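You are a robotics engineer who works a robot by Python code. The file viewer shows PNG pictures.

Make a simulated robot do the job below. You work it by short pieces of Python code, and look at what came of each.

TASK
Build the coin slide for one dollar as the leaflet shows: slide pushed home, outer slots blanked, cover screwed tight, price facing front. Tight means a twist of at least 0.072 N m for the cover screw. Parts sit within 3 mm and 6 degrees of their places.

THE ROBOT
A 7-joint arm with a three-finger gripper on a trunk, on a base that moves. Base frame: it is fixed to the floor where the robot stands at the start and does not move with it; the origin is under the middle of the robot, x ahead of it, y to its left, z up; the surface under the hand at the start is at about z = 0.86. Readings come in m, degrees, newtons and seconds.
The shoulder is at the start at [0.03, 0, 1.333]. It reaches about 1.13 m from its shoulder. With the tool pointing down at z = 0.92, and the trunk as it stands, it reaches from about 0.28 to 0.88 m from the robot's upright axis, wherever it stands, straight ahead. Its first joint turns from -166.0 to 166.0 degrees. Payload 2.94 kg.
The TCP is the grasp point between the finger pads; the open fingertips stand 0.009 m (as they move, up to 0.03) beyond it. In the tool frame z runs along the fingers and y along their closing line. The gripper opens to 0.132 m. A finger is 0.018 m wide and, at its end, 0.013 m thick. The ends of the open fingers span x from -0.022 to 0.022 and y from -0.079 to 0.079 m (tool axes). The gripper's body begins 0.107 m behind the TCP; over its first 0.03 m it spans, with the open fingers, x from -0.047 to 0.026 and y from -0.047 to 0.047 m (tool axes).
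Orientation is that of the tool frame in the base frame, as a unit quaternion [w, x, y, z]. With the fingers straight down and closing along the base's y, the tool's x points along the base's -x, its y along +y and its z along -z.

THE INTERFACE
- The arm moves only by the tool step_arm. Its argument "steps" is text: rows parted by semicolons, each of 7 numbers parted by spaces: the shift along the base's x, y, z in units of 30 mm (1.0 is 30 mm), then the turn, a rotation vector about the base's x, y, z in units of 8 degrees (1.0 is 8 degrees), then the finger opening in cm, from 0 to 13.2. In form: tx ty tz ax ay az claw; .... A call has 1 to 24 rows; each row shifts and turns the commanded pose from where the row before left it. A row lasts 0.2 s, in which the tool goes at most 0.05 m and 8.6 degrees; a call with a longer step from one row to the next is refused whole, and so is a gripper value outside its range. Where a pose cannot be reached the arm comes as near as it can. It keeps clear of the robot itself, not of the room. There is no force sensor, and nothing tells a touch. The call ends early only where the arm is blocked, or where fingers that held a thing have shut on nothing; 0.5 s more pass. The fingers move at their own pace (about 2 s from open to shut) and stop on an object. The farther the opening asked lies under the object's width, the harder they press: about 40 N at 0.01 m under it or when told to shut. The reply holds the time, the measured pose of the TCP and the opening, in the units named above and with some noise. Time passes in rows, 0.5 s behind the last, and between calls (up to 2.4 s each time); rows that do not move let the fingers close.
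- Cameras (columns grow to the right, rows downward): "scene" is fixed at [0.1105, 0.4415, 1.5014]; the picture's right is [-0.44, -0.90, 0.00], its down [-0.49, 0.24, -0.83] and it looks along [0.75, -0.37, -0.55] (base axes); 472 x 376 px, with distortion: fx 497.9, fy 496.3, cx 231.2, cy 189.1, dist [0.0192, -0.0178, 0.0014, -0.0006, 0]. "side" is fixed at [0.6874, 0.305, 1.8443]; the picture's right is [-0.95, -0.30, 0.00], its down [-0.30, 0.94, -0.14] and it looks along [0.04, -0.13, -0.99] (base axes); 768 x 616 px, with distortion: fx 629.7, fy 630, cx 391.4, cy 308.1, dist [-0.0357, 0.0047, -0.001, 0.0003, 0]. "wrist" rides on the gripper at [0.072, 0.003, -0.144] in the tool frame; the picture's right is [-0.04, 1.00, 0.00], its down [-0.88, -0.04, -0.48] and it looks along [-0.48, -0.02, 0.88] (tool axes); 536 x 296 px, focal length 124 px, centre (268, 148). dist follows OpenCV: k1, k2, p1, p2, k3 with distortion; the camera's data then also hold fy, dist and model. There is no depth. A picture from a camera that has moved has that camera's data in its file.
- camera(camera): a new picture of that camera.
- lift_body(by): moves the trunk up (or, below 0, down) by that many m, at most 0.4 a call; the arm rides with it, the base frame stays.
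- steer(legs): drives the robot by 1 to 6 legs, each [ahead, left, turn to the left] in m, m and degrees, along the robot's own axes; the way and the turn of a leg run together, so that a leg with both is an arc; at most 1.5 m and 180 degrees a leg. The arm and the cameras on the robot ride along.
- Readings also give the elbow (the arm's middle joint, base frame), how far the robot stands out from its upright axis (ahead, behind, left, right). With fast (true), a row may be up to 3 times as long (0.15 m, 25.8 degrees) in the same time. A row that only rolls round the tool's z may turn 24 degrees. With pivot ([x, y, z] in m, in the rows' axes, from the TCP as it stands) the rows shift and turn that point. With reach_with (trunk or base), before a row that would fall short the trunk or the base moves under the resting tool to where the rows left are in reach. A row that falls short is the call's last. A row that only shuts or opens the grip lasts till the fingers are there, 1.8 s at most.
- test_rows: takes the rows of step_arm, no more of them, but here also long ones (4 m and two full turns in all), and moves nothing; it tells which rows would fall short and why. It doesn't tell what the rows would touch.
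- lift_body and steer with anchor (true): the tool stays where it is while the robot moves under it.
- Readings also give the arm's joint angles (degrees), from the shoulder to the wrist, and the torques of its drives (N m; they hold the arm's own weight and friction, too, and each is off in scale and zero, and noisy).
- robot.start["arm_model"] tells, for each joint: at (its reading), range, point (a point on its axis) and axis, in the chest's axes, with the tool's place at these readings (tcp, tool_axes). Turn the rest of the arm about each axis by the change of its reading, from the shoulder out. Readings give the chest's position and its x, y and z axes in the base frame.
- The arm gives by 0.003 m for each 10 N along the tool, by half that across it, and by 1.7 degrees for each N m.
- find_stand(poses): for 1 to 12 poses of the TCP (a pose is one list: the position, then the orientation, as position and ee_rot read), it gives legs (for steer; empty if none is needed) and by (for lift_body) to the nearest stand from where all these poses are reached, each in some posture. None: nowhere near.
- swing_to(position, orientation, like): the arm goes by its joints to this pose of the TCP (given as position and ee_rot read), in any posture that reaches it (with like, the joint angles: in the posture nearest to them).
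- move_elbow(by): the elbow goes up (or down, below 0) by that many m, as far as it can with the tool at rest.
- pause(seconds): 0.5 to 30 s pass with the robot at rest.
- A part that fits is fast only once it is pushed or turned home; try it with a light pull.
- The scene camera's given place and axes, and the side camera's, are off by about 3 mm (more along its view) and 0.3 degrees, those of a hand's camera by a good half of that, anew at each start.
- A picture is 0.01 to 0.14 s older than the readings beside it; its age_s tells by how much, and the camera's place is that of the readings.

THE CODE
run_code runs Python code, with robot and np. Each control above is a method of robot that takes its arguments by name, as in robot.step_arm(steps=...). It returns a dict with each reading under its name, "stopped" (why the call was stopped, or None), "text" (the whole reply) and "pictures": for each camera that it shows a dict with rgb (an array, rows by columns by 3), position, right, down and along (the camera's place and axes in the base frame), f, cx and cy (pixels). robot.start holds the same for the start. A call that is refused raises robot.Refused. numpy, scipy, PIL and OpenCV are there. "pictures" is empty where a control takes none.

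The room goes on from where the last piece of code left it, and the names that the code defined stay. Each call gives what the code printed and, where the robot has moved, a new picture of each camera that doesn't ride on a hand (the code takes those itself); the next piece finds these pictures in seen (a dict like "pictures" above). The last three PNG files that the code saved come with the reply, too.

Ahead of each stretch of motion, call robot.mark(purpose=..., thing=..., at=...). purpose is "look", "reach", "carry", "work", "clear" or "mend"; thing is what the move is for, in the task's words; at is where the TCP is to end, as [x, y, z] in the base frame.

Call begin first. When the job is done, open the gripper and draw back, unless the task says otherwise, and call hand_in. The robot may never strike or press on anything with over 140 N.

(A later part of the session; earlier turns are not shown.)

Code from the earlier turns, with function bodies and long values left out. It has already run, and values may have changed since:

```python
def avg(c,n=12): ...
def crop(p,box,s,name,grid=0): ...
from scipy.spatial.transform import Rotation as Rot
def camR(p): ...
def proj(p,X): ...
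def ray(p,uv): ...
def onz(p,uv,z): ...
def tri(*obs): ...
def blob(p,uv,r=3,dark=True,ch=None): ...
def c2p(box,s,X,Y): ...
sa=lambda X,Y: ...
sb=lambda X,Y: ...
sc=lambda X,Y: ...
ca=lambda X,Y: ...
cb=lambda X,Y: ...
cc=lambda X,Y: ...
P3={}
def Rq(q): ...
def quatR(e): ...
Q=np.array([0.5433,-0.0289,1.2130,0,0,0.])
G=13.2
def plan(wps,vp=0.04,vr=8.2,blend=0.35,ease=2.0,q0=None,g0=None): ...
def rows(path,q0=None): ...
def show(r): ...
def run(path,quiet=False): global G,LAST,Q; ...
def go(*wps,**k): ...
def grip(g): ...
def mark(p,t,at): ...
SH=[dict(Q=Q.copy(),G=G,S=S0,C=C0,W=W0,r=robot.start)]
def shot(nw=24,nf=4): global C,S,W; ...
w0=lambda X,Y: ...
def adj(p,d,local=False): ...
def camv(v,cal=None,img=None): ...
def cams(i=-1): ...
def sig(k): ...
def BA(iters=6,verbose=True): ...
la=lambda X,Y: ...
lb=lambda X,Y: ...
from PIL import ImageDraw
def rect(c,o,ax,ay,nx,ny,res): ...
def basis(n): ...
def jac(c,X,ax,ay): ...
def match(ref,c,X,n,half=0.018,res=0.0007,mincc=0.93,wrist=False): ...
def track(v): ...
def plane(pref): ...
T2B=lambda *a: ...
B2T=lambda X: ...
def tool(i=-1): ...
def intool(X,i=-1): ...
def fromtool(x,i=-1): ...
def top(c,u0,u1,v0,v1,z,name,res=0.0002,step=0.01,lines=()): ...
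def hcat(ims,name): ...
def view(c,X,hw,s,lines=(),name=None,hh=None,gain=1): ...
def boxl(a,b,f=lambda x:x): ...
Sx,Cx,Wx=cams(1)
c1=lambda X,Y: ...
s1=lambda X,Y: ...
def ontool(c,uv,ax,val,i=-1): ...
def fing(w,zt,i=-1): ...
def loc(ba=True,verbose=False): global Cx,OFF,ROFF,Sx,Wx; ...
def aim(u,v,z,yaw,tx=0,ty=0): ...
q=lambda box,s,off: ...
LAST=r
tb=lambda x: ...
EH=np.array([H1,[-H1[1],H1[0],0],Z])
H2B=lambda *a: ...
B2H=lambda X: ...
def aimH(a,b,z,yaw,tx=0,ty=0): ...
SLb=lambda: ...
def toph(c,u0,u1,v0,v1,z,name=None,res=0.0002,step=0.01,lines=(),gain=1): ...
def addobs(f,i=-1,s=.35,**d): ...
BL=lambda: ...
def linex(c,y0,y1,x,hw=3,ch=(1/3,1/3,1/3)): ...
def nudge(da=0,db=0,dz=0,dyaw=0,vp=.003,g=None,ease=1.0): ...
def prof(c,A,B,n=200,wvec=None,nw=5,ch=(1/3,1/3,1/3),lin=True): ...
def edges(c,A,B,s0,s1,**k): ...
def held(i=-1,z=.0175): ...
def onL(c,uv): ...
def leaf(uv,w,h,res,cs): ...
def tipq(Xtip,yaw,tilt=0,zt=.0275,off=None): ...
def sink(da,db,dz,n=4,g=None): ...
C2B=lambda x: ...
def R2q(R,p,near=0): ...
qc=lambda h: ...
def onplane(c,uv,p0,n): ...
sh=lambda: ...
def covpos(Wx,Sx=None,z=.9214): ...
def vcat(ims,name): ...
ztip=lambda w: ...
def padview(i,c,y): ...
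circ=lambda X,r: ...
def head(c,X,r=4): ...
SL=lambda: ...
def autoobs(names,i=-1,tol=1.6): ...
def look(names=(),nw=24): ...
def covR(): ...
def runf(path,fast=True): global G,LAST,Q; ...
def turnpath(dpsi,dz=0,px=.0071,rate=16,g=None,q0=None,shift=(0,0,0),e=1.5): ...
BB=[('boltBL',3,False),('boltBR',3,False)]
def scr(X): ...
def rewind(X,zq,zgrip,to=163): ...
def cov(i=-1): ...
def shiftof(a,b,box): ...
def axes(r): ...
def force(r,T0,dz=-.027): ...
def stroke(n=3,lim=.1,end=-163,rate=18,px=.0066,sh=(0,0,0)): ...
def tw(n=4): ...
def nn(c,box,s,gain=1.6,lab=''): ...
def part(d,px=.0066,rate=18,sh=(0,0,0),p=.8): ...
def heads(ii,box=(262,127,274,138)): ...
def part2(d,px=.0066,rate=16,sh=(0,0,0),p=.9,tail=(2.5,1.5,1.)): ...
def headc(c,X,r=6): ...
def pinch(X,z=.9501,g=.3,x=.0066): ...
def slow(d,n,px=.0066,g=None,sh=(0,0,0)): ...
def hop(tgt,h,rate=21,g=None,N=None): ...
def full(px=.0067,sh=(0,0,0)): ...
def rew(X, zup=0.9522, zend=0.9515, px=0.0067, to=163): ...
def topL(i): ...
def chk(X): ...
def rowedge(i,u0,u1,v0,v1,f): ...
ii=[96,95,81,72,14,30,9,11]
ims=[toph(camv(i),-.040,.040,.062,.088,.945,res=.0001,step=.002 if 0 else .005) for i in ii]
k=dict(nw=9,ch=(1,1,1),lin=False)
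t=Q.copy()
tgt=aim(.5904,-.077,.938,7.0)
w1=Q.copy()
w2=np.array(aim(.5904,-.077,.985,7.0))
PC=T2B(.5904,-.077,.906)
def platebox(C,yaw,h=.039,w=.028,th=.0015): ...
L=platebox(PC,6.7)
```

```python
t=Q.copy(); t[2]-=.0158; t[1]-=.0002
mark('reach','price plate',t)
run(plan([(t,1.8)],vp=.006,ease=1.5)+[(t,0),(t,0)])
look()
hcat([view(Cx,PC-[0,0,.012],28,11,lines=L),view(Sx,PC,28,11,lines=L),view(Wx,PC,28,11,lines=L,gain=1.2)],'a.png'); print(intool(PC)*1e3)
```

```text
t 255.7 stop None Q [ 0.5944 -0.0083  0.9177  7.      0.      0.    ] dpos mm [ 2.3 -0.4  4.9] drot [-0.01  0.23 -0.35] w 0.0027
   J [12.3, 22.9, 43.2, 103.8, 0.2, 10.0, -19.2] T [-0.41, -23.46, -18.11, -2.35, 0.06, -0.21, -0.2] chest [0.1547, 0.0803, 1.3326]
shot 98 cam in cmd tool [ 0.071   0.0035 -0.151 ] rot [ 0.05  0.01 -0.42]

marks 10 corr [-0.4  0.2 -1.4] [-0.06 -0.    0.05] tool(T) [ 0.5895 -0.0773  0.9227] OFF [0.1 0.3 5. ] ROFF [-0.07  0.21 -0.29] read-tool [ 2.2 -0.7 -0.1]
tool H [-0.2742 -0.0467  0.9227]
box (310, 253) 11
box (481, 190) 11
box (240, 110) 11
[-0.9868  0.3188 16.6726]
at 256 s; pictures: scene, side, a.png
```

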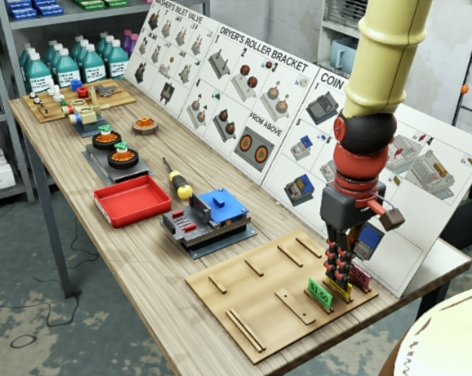

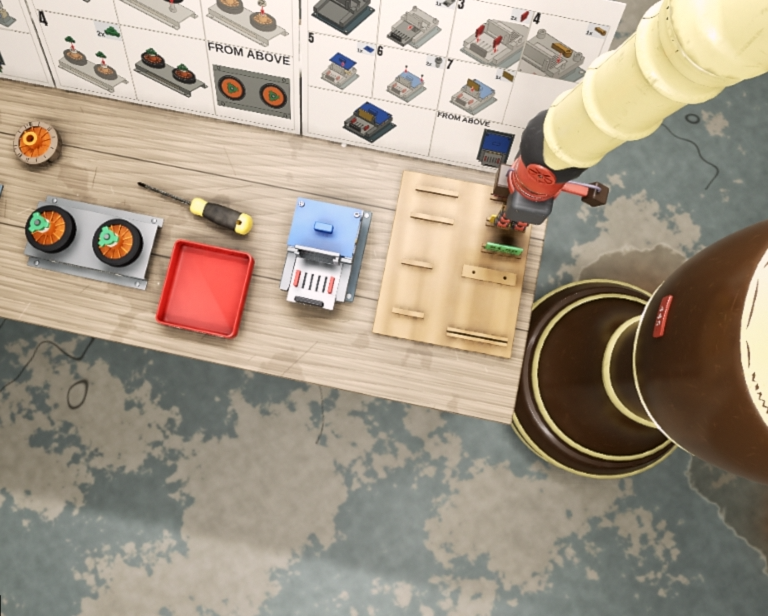

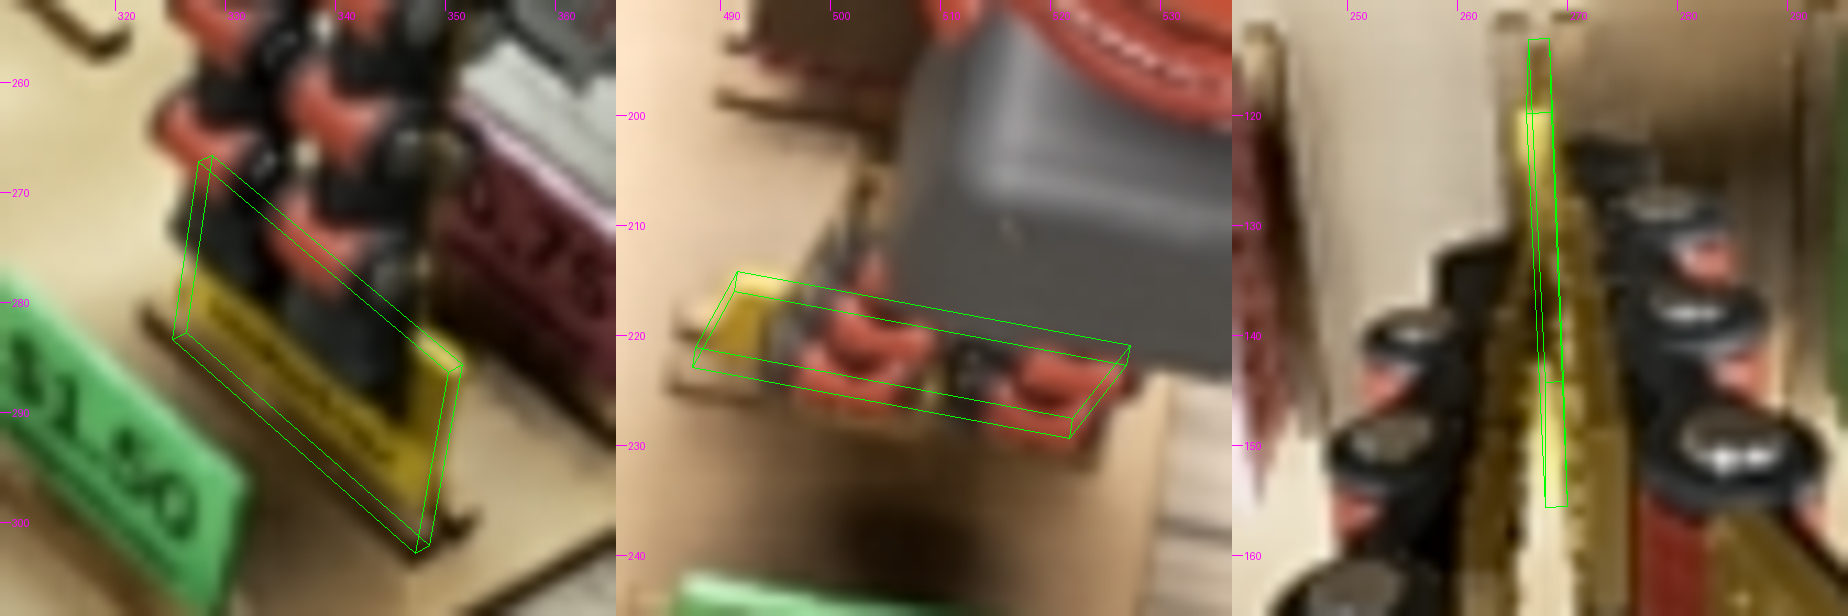

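```python
PB=np.array([-.001,-.0004,.0557]); SL=H2B(.00042,.07635,.945)
OFF=np.array([.0008,.0005,.0047])
tgt=tipq(SL+[0,0,.008],6.3,0,PB); print(tgt)
mark('carry','price plate',tgt)
w1=Q.copy(); w1[2]=1.015
w2=tgt.copy(); w2[2]+=.03
go((w1,None,.025),(w2,None,.042),(tgt,None,.01),blend=.55)
look(BB)
def pl(dx=0,dy=0,tilt=0,i=-1): 
    R=Rot.from_euler('x',tilt,degrees=True).as_matrix(); return boxl([-.028,-.0015,0],[.028,.0015,.039],lambda x:fromtool(x@R.T+[PB[0]+dx,-.0004+dy,.0167],i))
def plv():
    X=fromtool(PB); print('bottom centre H',(B2H(X)*1e3).round(2),'yaw',Q[3]+ROFF[2]); L=pl()
    return vcat([hcat([view(Cx,X+[0,0,.012],24,12,lines=l,gain=1.3),view(Sx,X+[0,0,.012],28,10,lines=l),view(Wx,X,28,10,lines=l,gain=1.1)],'/tmp/x.jpg') for l in(L,())],'a.png')
plv()
```

```text
[0.8529 0.1428 1.004  6.3    0.     0.    ]
t 259.2 stop None Q [0.8529 0.1428 1.004  6.3    0.     0.    ] dpos mm [1.  0.7 3.4] drot [-0.11 -0.12 -0.23] w 0.0027
   J [-5.2, 39.9, 25.0, 73.5, -0.1, 41.2, -0.8] T [-0.66, -34.82, -24.1, -8.23, 0.01, -0.35, -0.15] chest [0.1581, 0.0828, 1.3324]
shot 99 cam in cmd tool [ 0.0725  0.0057 -0.1489] rot [-0.04 -0.28 -0.21]
boltBL [-4.83 -9.05] skipped; boltBR [-0.17 -0.09] ; 
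marks 37 corr [ 0.5 -0.7 -0. ] [-0.04  0.09 -0.  ] tool(T) [0.8636 0.0437 1.0085] OFF [-0.2  1.3  4.5] ROFF [-0.14  0.01 -0.14] read-tool [ 1.3 -0.7 -1.1]
tool H [-0.0015  0.0777  1.0085]
bottom centre H [ -0.53  77.16 952.76] yaw 6.162047458509414
box (174, 170) 12
box (287, 223) 10
box (239, 101) 10
box (174, 170) 12
box (287, 223) 10
box (239, 101) 10
at 259 s; pictures: scene, side, a.png
```

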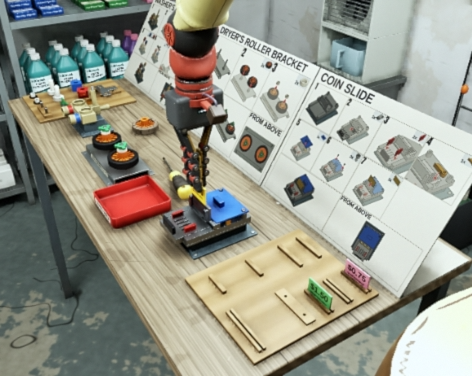

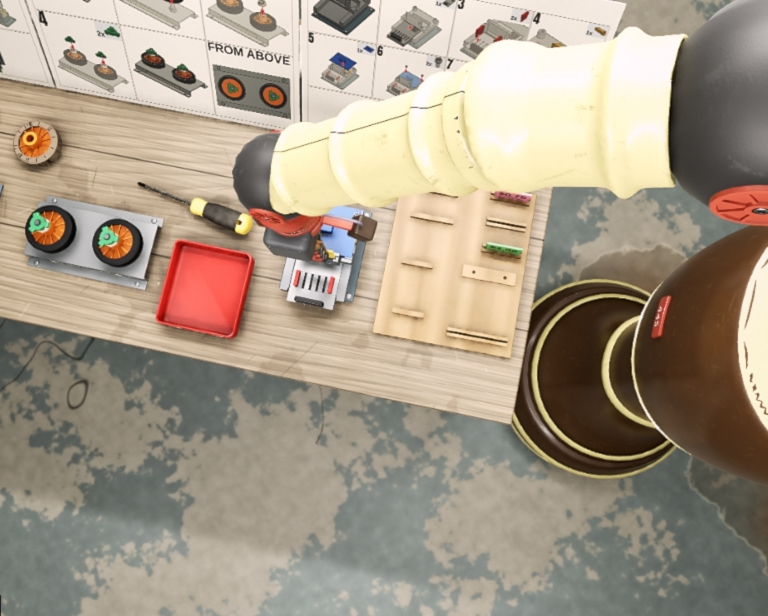

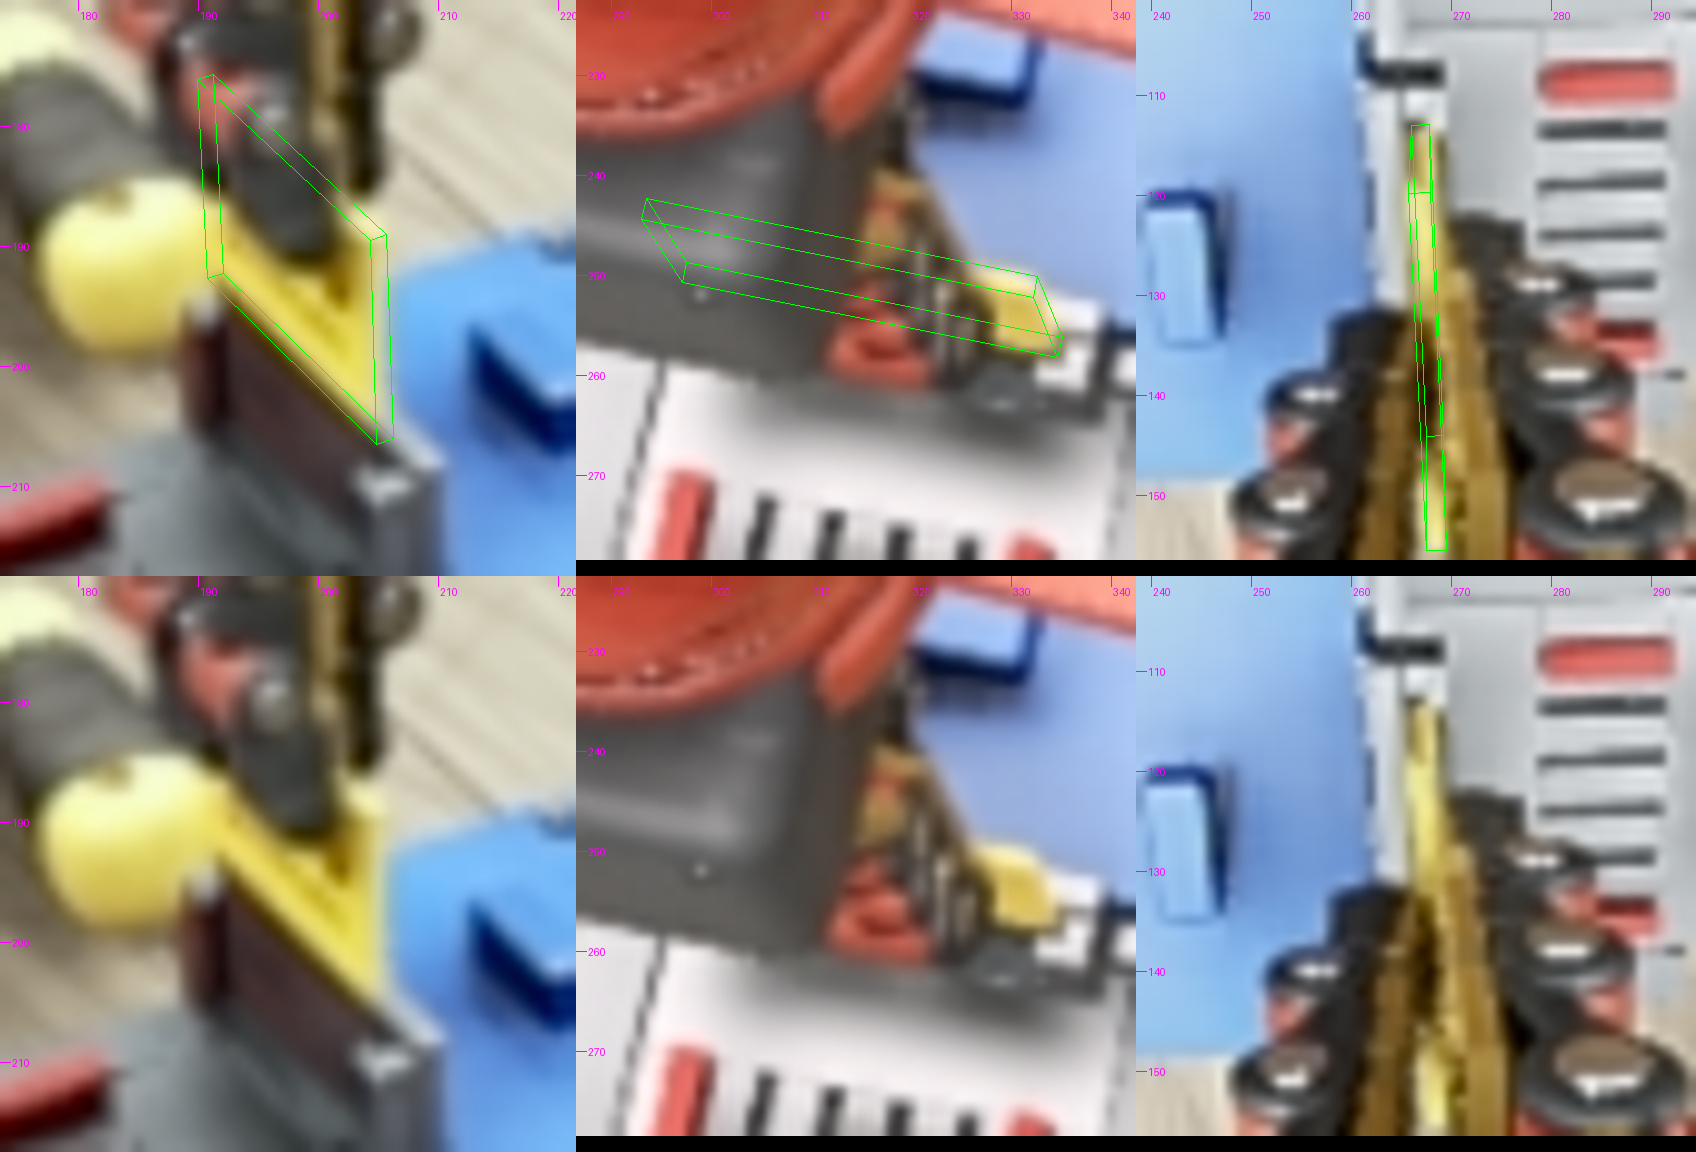

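```python
def plm():
    X=B2H(fromtool(PB)); a,b,z=X; Y=dict(ch=(.5,.5,-1),lin=False,nw=9)
    print('model',(X*1e3).round(2))
    for h in(.005,.012,.02,.03): 
        e=edges(Wx,H2B(a-.028,b-.004,z+h),H2B(a-.028,b+.004,z+h),b*1e3-4,b*1e3+4,wvec=np.array([0,0,.003]),**Y); print(' W b at h',h,e,e.mean().round(2))
    e=edges(Wx,H2B(a+.023,b-.004,z+.039),H2B(a+.023,b+.004,z+.039),b*1e3-4,b*1e3+4,wvec=EH[0]*.003,ch=(1,1,1),lin=False); print(' W b far top',e,e.mean().round(2))
    e=edges(Wx,H2B(a-.026,b-.004,z+.039),H2B(a-.026,b+.004,z+.039),b*1e3-4,b*1e3+4,wvec=EH[0]*.001,**Y); print(' W b near top',e,e.mean().round(2))
    print(' W wall back (68.7)',edges(Wx,H2B(-.02,.065,.9484),H2B(-.02,.0715,.9484),65,71.5,wvec=EH[0]*.008,nw=15,ch=(1,0,0),lin=False))
    print(' W a bottom',edges(Wx,H2B(a-.032,b+.0005,z),H2B(a-.024,b+.0005,z),a*1e3-32,a*1e3-24,wvec=EH[1]*.0008,**Y))
    for h in(.006,.018,.03): print(' S a at h',h,edges(Sx,H2B(a-.033,b+.002,z+h),H2B(a-.023,b+.002,z+h),a*1e3-33,a*1e3-23,wvec=np.array([0,0,.005]),**Y))
    print(' S a top',edges(Sx,H2B(a-.033,b,z+.039),H2B(a-.023,b,z+.039),a*1e3-33,a*1e3-23,wvec=EH[1]*.0007,**Y))
    print(' C bottom z',[edges(Cx,H2B(aa,b+.002,z-.006),H2B(aa,b+.002,z+.004),z*1e3-6,z*1e3+4,wvec=EH[0]*.008,ch=(1,1,0),lin=False,nw=21) for aa in(-.015,.015)])
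plm()
print('post outer W',edges(Wx,H2B(-.035,.0775,.945),H2B(-.030,.0775,.945),-35,-30,wvec=EH[1]*.001,lin=False))
s=cams(97)[0]
vcat([toph(s,-.04,.04,.062,.088,.945,res=.0001,step=.005),toph(Sx,-.04,.04,.062,.088,.9528,res=.0001,step=.005),toph(Wx,-.04,.04,.062,.088,.9528,res=.0001,step=.005),toph(Wx,-.04,.04,.062,.088,.945,res=.0001,step=.005)],'a.png')
k=dict(nw=9,ch=(1,1,1),lin=False)
print('S slot',edges(s,H2B(-.0315,.0762,.945),H2B(-.026,.0762,.945),-31.5,-26,wvec=EH[1]*.001,**k),edges(s,H2B(.0265,.0762,.945),H2B(.0325,.0762,.945),26.5,32.5,wvec=EH[1]*.001,**k))
s=cams(96)[0]; print('S plate in rack',edges(s,T2B(.555,-.077,.906),T2B(.626,-.077,.906),555,626,ch=(.5,.5,-1),lin=False),edges(s,T2B(.555,-.0755,.9),T2B(.626,-.0755,.9),555,626,ch=(.5,.5,-1),lin=False))
```

```text
model [ -0.53  77.16 952.76]
 W b at h 0.005 [75.24 79.73] 77.48
 W b at h 0.012 [75.38 79.95] 77.66
 W b at h 0.02 [75.49 80.12] 77.81
 W b at h 0.03 [75.48 80.  ] 77.74
 W b far top [74.6  79.06] 76.83
 W b near top [75.34 79.88] 77.61
 W wall back (68.7) [68.77]
 W a bottom [-27.8]
 S a at h 0.006 [-28.62]
 S a at h 0.018 [-29.64]
 S a at h 0.03 [-29.95]
 S a top [-29.21]
 C bottom z [array([954.42]), array([953.89])]
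post outer W [-32.72]
S slot [-28.17] [28.97]
S plate in rack [561.05 576.87 578.76 582.98 600.48 619.74] [562.37 618.97]
at 259 s; pictures: a.png
```

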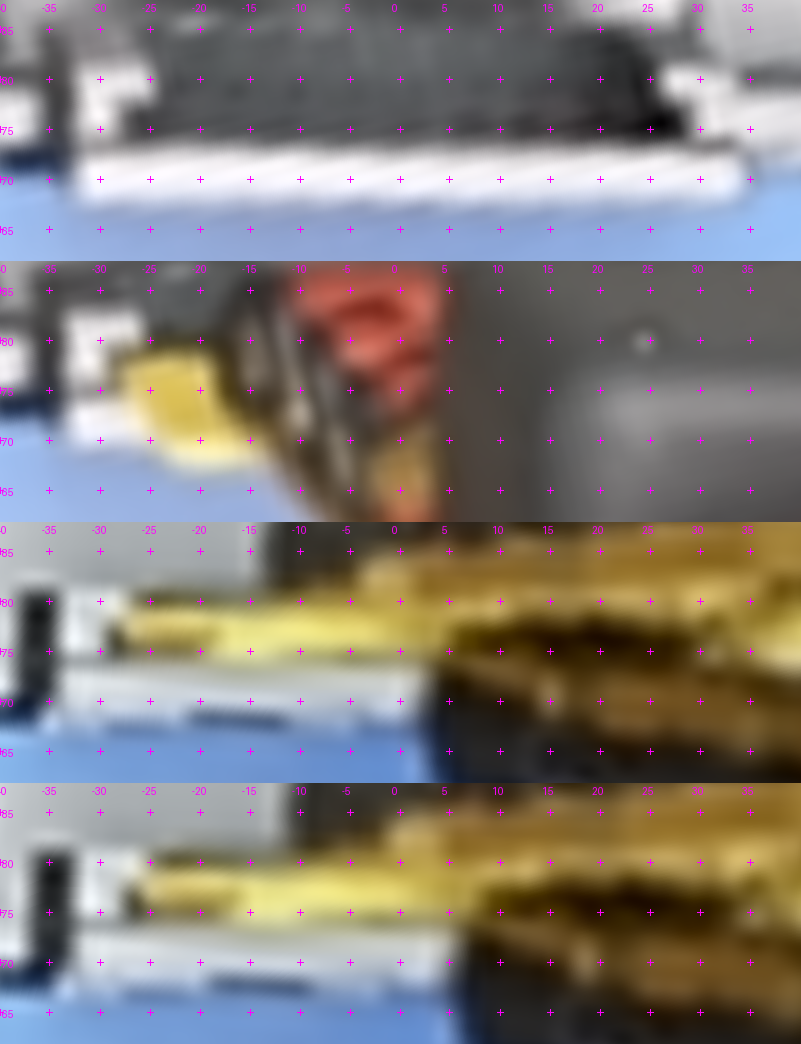

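```python
PB=np.array([-.0012,-.0002,.0547])
def pl(dx=0,dy=0,tilt=0,i=-1): return boxl([-.028,-.0015,0],[.028,.0015,.038],lambda x:fromtool(x+[PB[0]+dx,PB[1]+dy,.0167],i))
t=Q.copy(); t[2]-=.032; mark('carry','price plate',t)
sink(.7,-.85,-6.8,n=3); print(force(LAST,np.array(SH[99]['r']['joint torques'])).round(1))
look(BB); plv(); plm()
```

```text
t 260.2 stop None Q [0.8536 0.1421 0.9972 6.3    0.     0.    ] dpos mm [2.4 1.8 4.7] drot [-0.11 -0.12 -0.23] w 0.0027
   J [-5.2, 40.7, 25.0, 72.9, -0.1, 40.9, -0.8] T [-0.41, -35.11, -23.74, -8.14, 0.09, -0.36, -0.22] chest [0.1582, 0.0829, 1.3324]
[ 0.  -0.2  0.2]
shot 100 cam in cmd tool [ 0.0718  0.0047 -0.1474] rot [-0.07 -0.11 -0.15]
boltBL [-5.2  -9.72] skipped; boltBR [-0.13  0.03] ; 
marks 37 corr [0.6 0.4 1.3] [-0.01 -0.08 -0.04] tool(T) [0.8652 0.043  1.0015] OFF [0.6 1.6 4.3] ROFF [-0.14  0.02 -0.12] read-tool [1.8 0.2 0.4]
tool H [0.     0.077  1.0015]
bottom centre H [  1.18  76.69 946.8 ] yaw 6.183703355352634
box (174, 172) 12
box (286, 224) 10
box (239, 101) 10
box (174, 172) 12
box (286, 224) 10
box (239, 101) 10
model [  1.18  76.69 946.8 ]
 W b at h 0.005 [74.64 79.09] 76.87
 W b at h 0.012 [74.73 79.2 ] 76.96
 W b at h 0.02 [74.79 79.17] 76.98
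 W b at h 0.03 [74.74 78.95] 76.84
 W b far top [74.06 78.32] 76.19
 W b near top [74.73 78.97] 76.85
 W wall back (68.7) [68.77]
 W a bottom [-26.59]
 S a at h 0.006 [-27.46]
 S a at h 0.018 [-28.34]
 S a at h 0.03 [-28.35]
 S a top [-27.91]
 C bottom z [array([948.19]), array([947.84])]
at 260 s; pictures: scene, side, a.png
```

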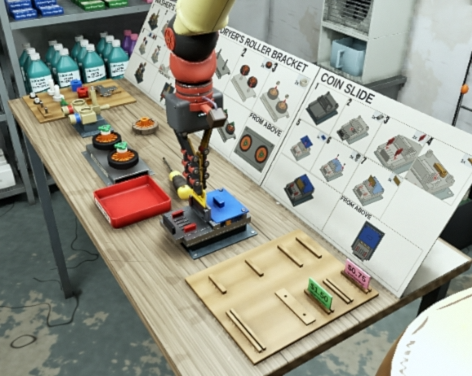

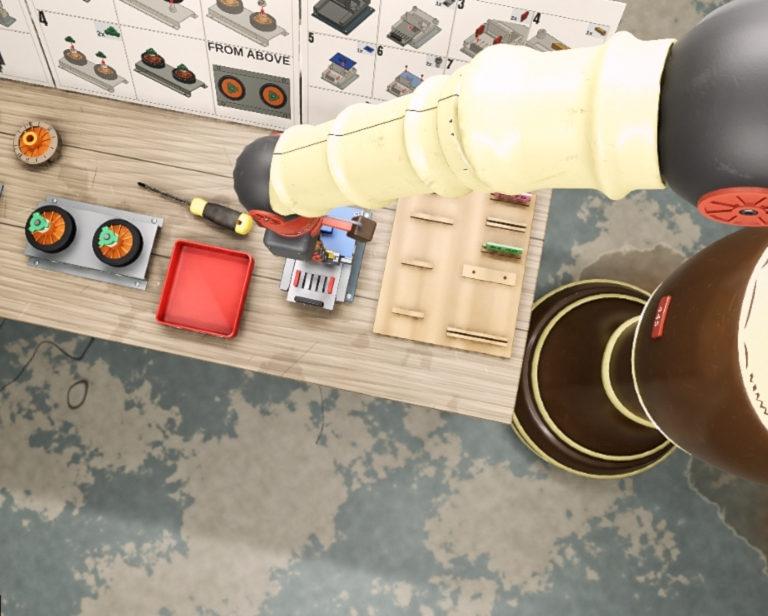

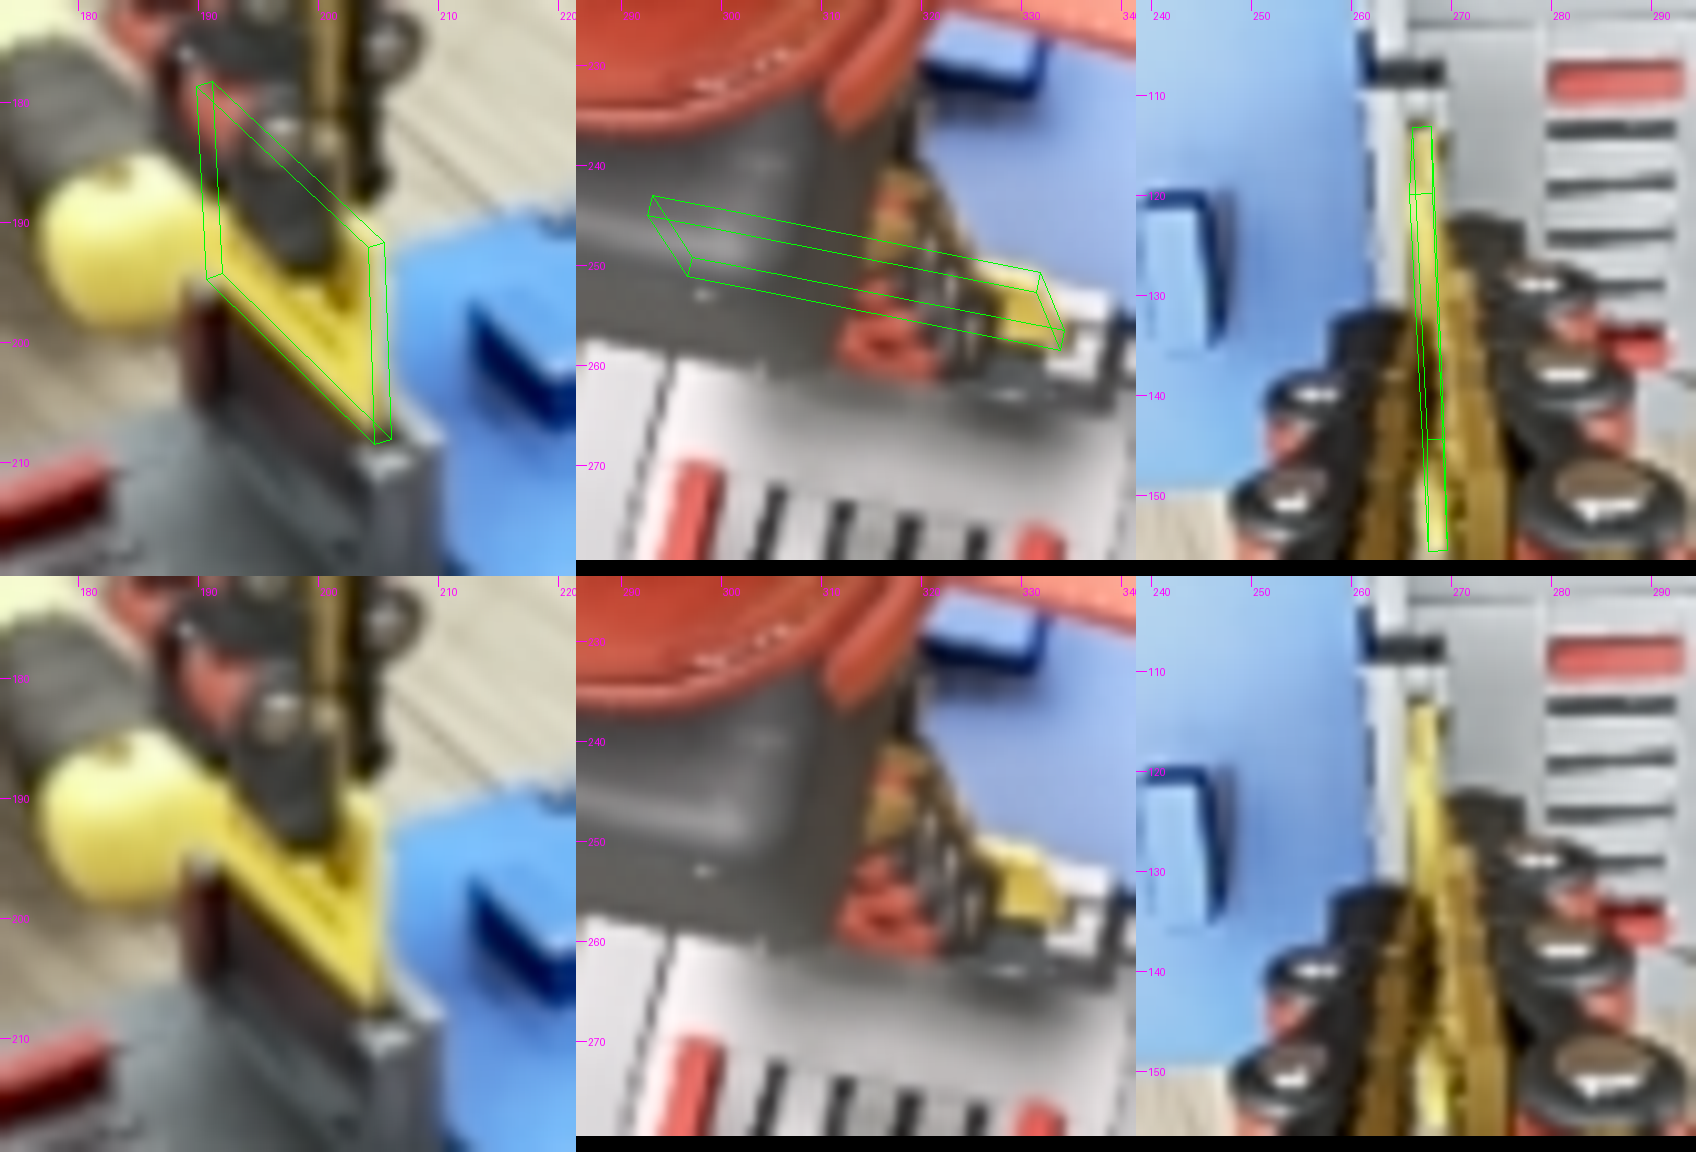

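```python
TF=np.mean([SH[i]['r']['joint torques'] for i in(99,100)],0)
sink(-.7,-.45,-5.5,n=4); print(force(LAST,TF).round(1))
look(BB); plv(); plm()
```

```text
t 261.3 stop None Q [0.853  0.1415 0.9917 6.3    0.     0.    ] dpos mm [2.5 0.9 5.9] drot [-0.13  0.22 -0.23] w 0.0027
   J [-5.1, 41.2, 25.0, 72.6, -0.1, 41.0, -0.8] T [-1.22, -32.61, -22.02, -7.29, 0.14, -0.81, -0.16] chest [0.1571, 0.083, 1.3333]
[-1.5 -0.7  5. ]
shot 101 cam in cmd tool [ 0.0709  0.005  -0.152 ] rot [-0.16  0.01 -0.22]
boltBL [-5.43 -9.52] skipped; boltBR [-0.1  -0.07] ; 
marks 36 corr [ 0.1 -0.4 -0.7] [0.04 0.02 0.01] tool(T) [0.8643 0.042  0.9983] OFF [0.5 1.1 6.6] ROFF [-0.18  0.23 -0.14] read-tool [ 2.  -0.2 -0.7]
tool H [-0.0008  0.076   0.9983]
bottom centre H [  0.12  75.69 943.63] yaw 6.159896646080826
box (174, 173) 12
box (287, 224) 10
box (239, 101) 10
box (174, 173) 12
box (287, 224) 10
box (239, 101) 10
model [  0.12  75.69 943.63]
 W b at h 0.005 [73.63 78.01] 75.82
 W b at h 0.012 [73.82 78.25] 76.04
 W b at h 0.02 [73.97 78.45] 76.21
 W b at h 0.03 [74.01 78.42] 76.22
 W b far top [73.2  77.39] 75.3
 W b near top [73.87 78.39] 76.13
 W wall back (68.7) [68.37]
 W a bottom [-27.31]
 S a at h 0.006 [-28.33]
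 S a at h 0.018 [-29.23]
 S a at h 0.03 [-29.62]
 S a top [-29.22]
 C bottom z [array([944.88]), array([944.57])]
at 261 s; pictures: scene, side, a.png
```

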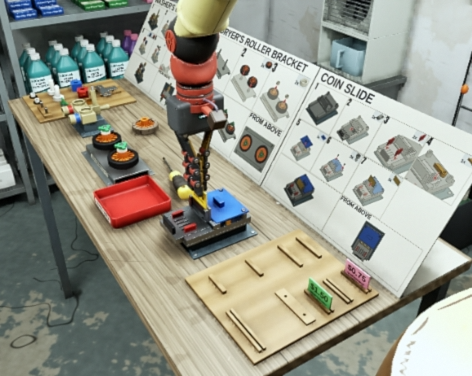

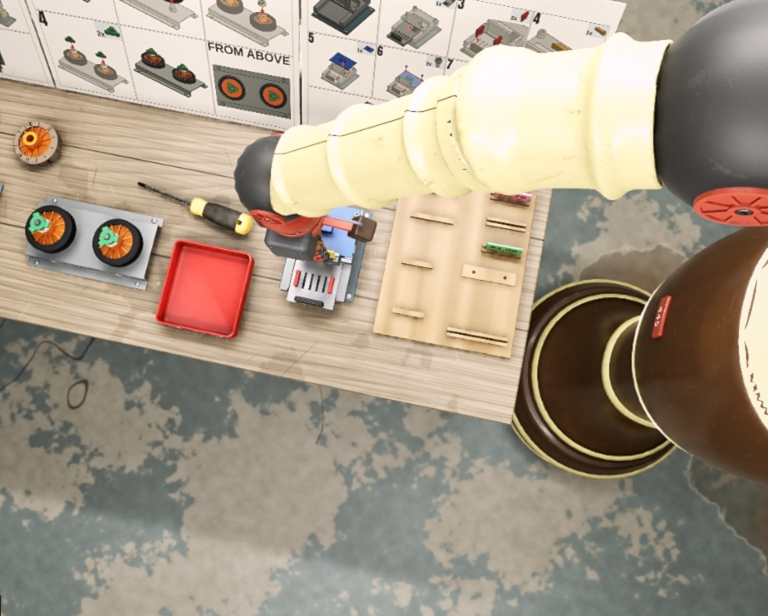

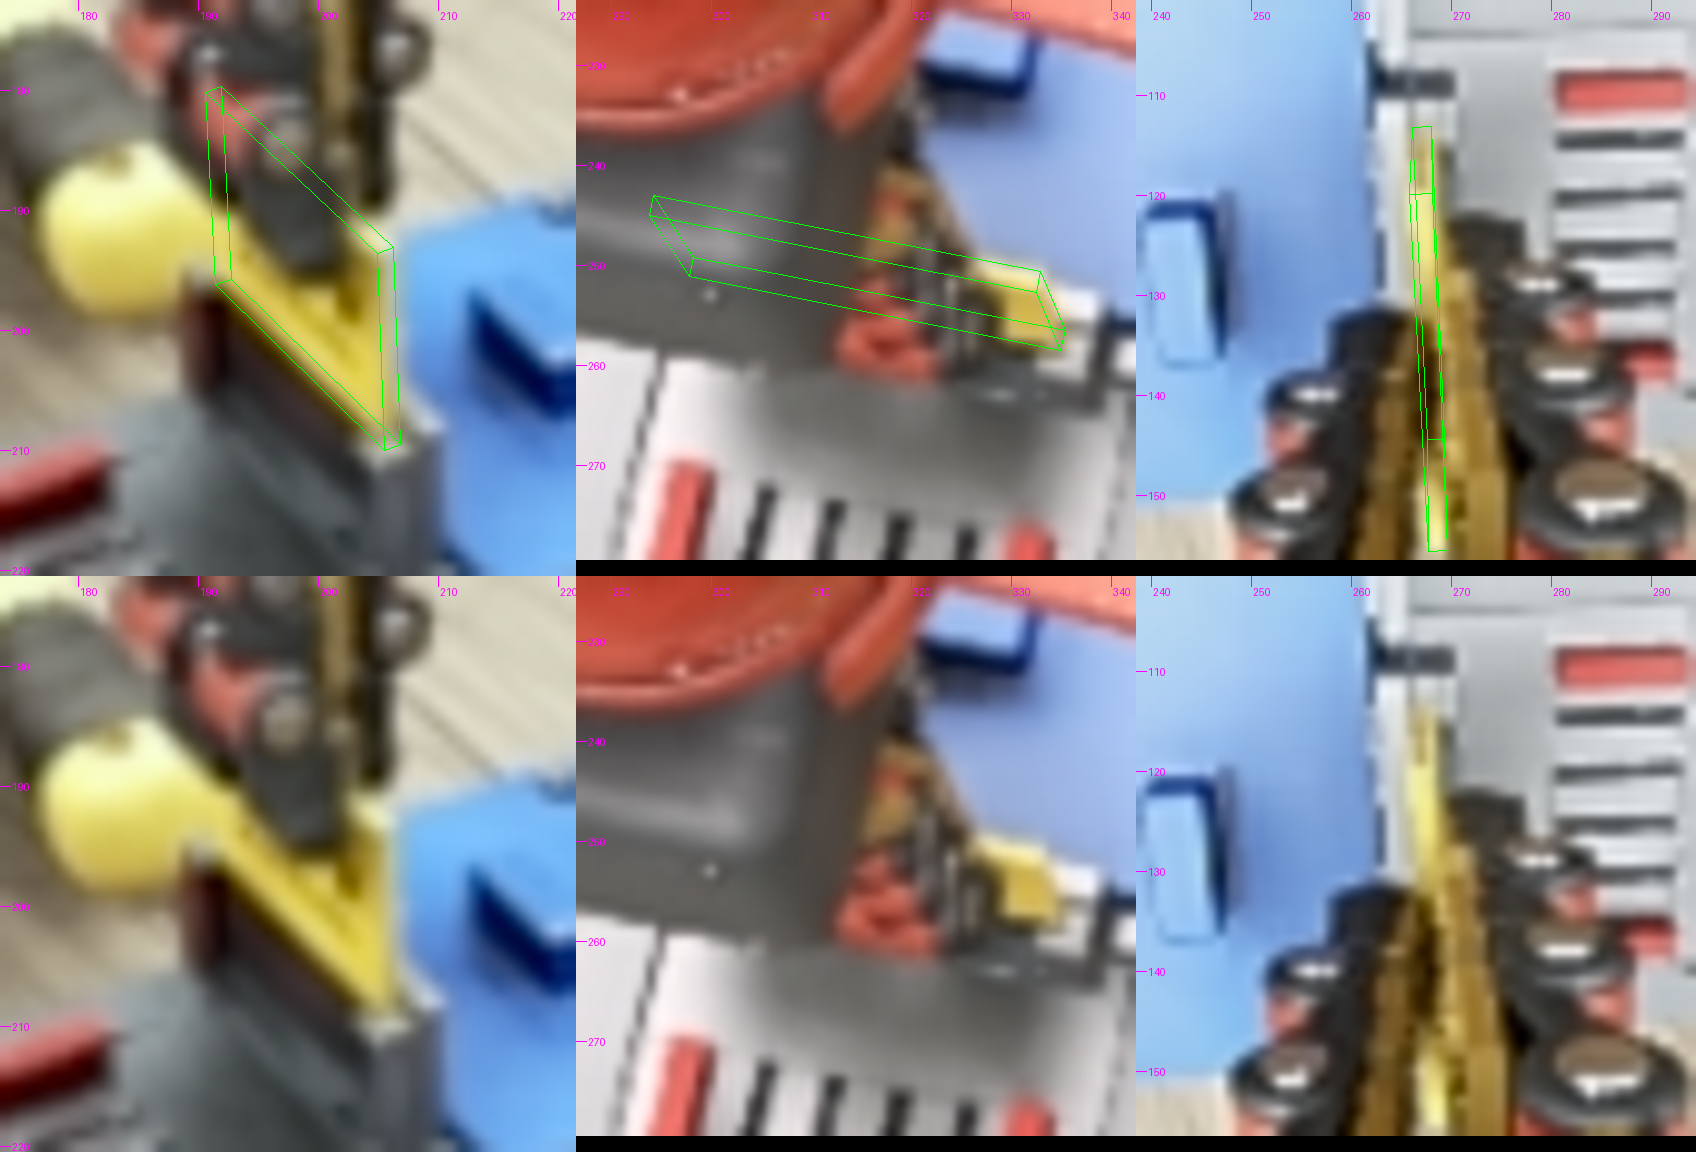

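```python
for i in(99,100,101):
    c=camv(i); a=c['rgbf']; print(i,'post inner row',proj(c,H2B(-.0282,.0763,.945)).round(2),'post outer',proj(c,H2B(-.0327,.0763,.945)).round(2),'plate bottom',proj(c,fromtool([PB[0]+.028,PB[1],.0537],i)).round(2),'top',proj(c,fromtool([PB[0]+.028,PB[1],.0167],i)).round(2),'far top',proj(c,fromtool([PB[0]-.028,PB[1],.0167],i)).round(2))
    print('  R',a[108:123,266:269,0].mean(1).round(0)); print('  B',a[108:123,266:269,2].mean(1).round(0)); print('  far B',a[151:161,268:270,2].mean(1).round(0),a[151:161,268:270,0].mean(1).round(0))
hcat([nn(SH[i]['W'],(260,106,274,124),22,1,str(i)) for i in(99,100,101)]+[nn(SH[i]['S'],(326,247,342,265),22,1,str(i)) for i in(97,101)],'a.png')
print(shiftof(SH[100]['W'],SH[101]['W'],(264,116,272,124)),shiftof(SH[100]['W'],SH[101]['W'],(264,150,273,160)))
```

```text
99 post inner row [266.51 112.11] post outer [266.38 109.33] plate bottom [267.07 113.36] top [267.   119.89] far top [268.69 155.63]
  R [ 31.  88. 214. 214. 190. 138. 169. 177. 176. 178. 184. 197. 223. 222. 223.]
  B [ 35.  93. 222. 222. 190. 117. 119. 106.  98.  98. 104. 115. 141. 141. 142.]
  far B [113. 119. 132. 144. 155. 136. 132. 126. 118. 114.] [217. 221. 229. 232. 227. 190. 177. 169. 162. 159.]
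100 post inner row [266.85 112.09] post outer [266.72 109.21] plate bottom [267.07 113.36] top [267.   119.89] far top [268.69 155.62]
  R [ 38.  84. 199. 191. 154. 120. 186. 197. 198. 197. 200. 204. 219. 220. 221.]
  B [ 43.  89. 205. 197. 151.  95. 131. 123. 119. 121. 125. 126. 140. 139. 137.]
  far B [108. 115. 132. 144. 156. 138. 137. 130. 123. 119.] [210. 217. 229. 232. 228. 192. 181. 172. 167. 164.]
101 post inner row [267.49 113.17] post outer [267.37 110.28] plate bottom [267.07 113.36] top [267.   119.89] far top [268.69 155.62]
  R [ 91.  69.  91. 186. 189. 181. 189. 188. 186. 200. 198. 200. 229. 229. 231.]
  B [105.  83. 103. 194. 191. 166. 151. 131. 121. 132. 130. 130. 155. 153. 151.]
  far B [111. 121. 140. 150. 161. 143. 140. 135. 127. 123.] [217. 224. 236. 237. 232. 196. 184. 178. 170. 168.]
(array([ 0.14, -0.25]), 0.908) (array([ 0.08, -0.01]), 0.997)
at 261 s; pictures: a.png
```

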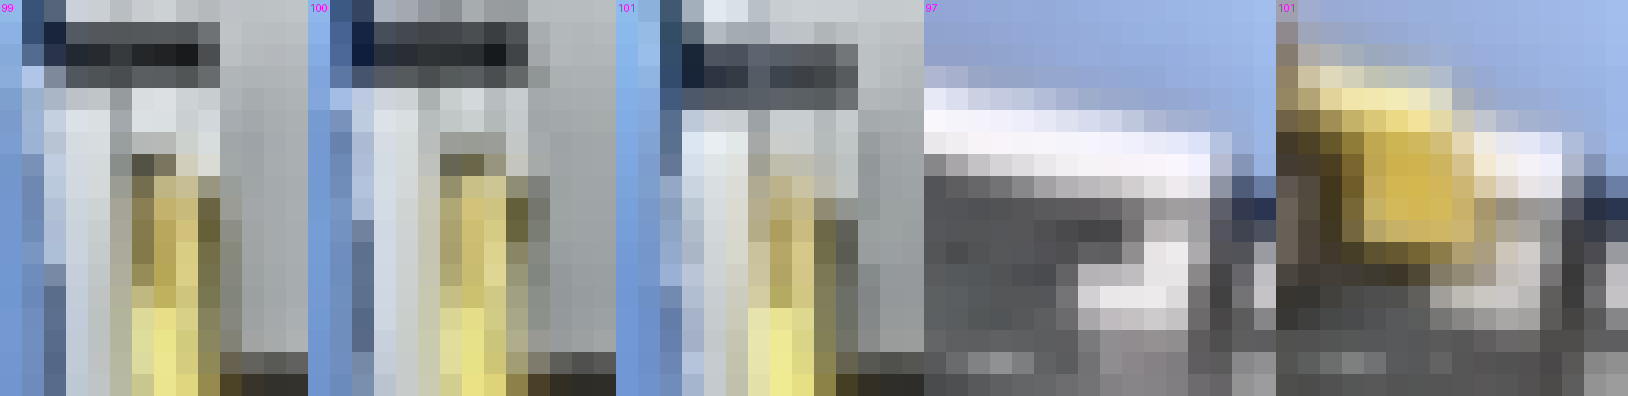

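```python
t=Q.copy(); t[:3]+=np.array([.7,-.3,.8])*1e-3@EH
mark('mend','price plate',t)
run([(Q+(t-Q)*f,G) for f in(.4,.75,1)]); print(force(LAST,TF).round(1))
look(BB); plv(); plm()
```

```text
t 262.4 stop None Q [0.8537 0.1413 0.9925 6.3    0.     0.    ] dpos mm [0.6 0.6 4.7] drot [ 0.01 -0.11 -0.11] w 0.0027
   J [-5.1, 41.0, 25.2, 72.9, -0.1, 40.5, -0.9] T [-0.24, -34.79, -23.59, -8.01, 0.11, -0.33, -0.18] chest [0.1578, 0.0829, 1.3324]
[ 0.1 -0.1  0.4]
shot 102 cam in cmd tool [ 0.071   0.0053 -0.1498] rot [-0.09 -0.13 -0.24]
boltBL [ -4.78 -10.01] skipped; boltBR [-0.04 -0.03] ; 
marks 35 corr [-0.4 -0.5 -0.5] [-0.   -0.05  0.01] tool(T) [0.8649 0.042  0.9974] OFF [0.3 1.3 4.9] ROFF [-0.15  0.02 -0.16] read-tool [ 0.2 -0.7 -0.2]
tool H [-0.0003  0.076   0.9974]
bottom centre H [  0.91  75.65 942.7 ] yaw 6.144498309315061
box (174, 173) 12
box (287, 224) 10
box (239, 101) 10
box (174, 173) 12
box (287, 224) 10
box (239, 101) 10
model [  0.91  75.65 942.7 ]
 W b at h 0.005 [73.65 78.06] 75.86
 W b at h 0.012 [73.83 78.32] 76.07
 W b at h 0.02 [73.96 78.5 ] 76.23
 W b at h 0.03 [73.93 78.4 ] 76.17
 W b far top [73.13 77.32] 75.22
 W b near top [73.81 78.32] 76.06
 W wall back (68.7) [68.2]
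 W a bottom [-26.57]
 S a at h 0.006 [-27.52]
 S a at h 0.018 [-28.49]
 S a at h 0.03 [-28.71]
 S a top [-28.34]
 C bottom z [array([943.58]), array([943.57])]
at 262 s; pictures: scene, side, a.png
```

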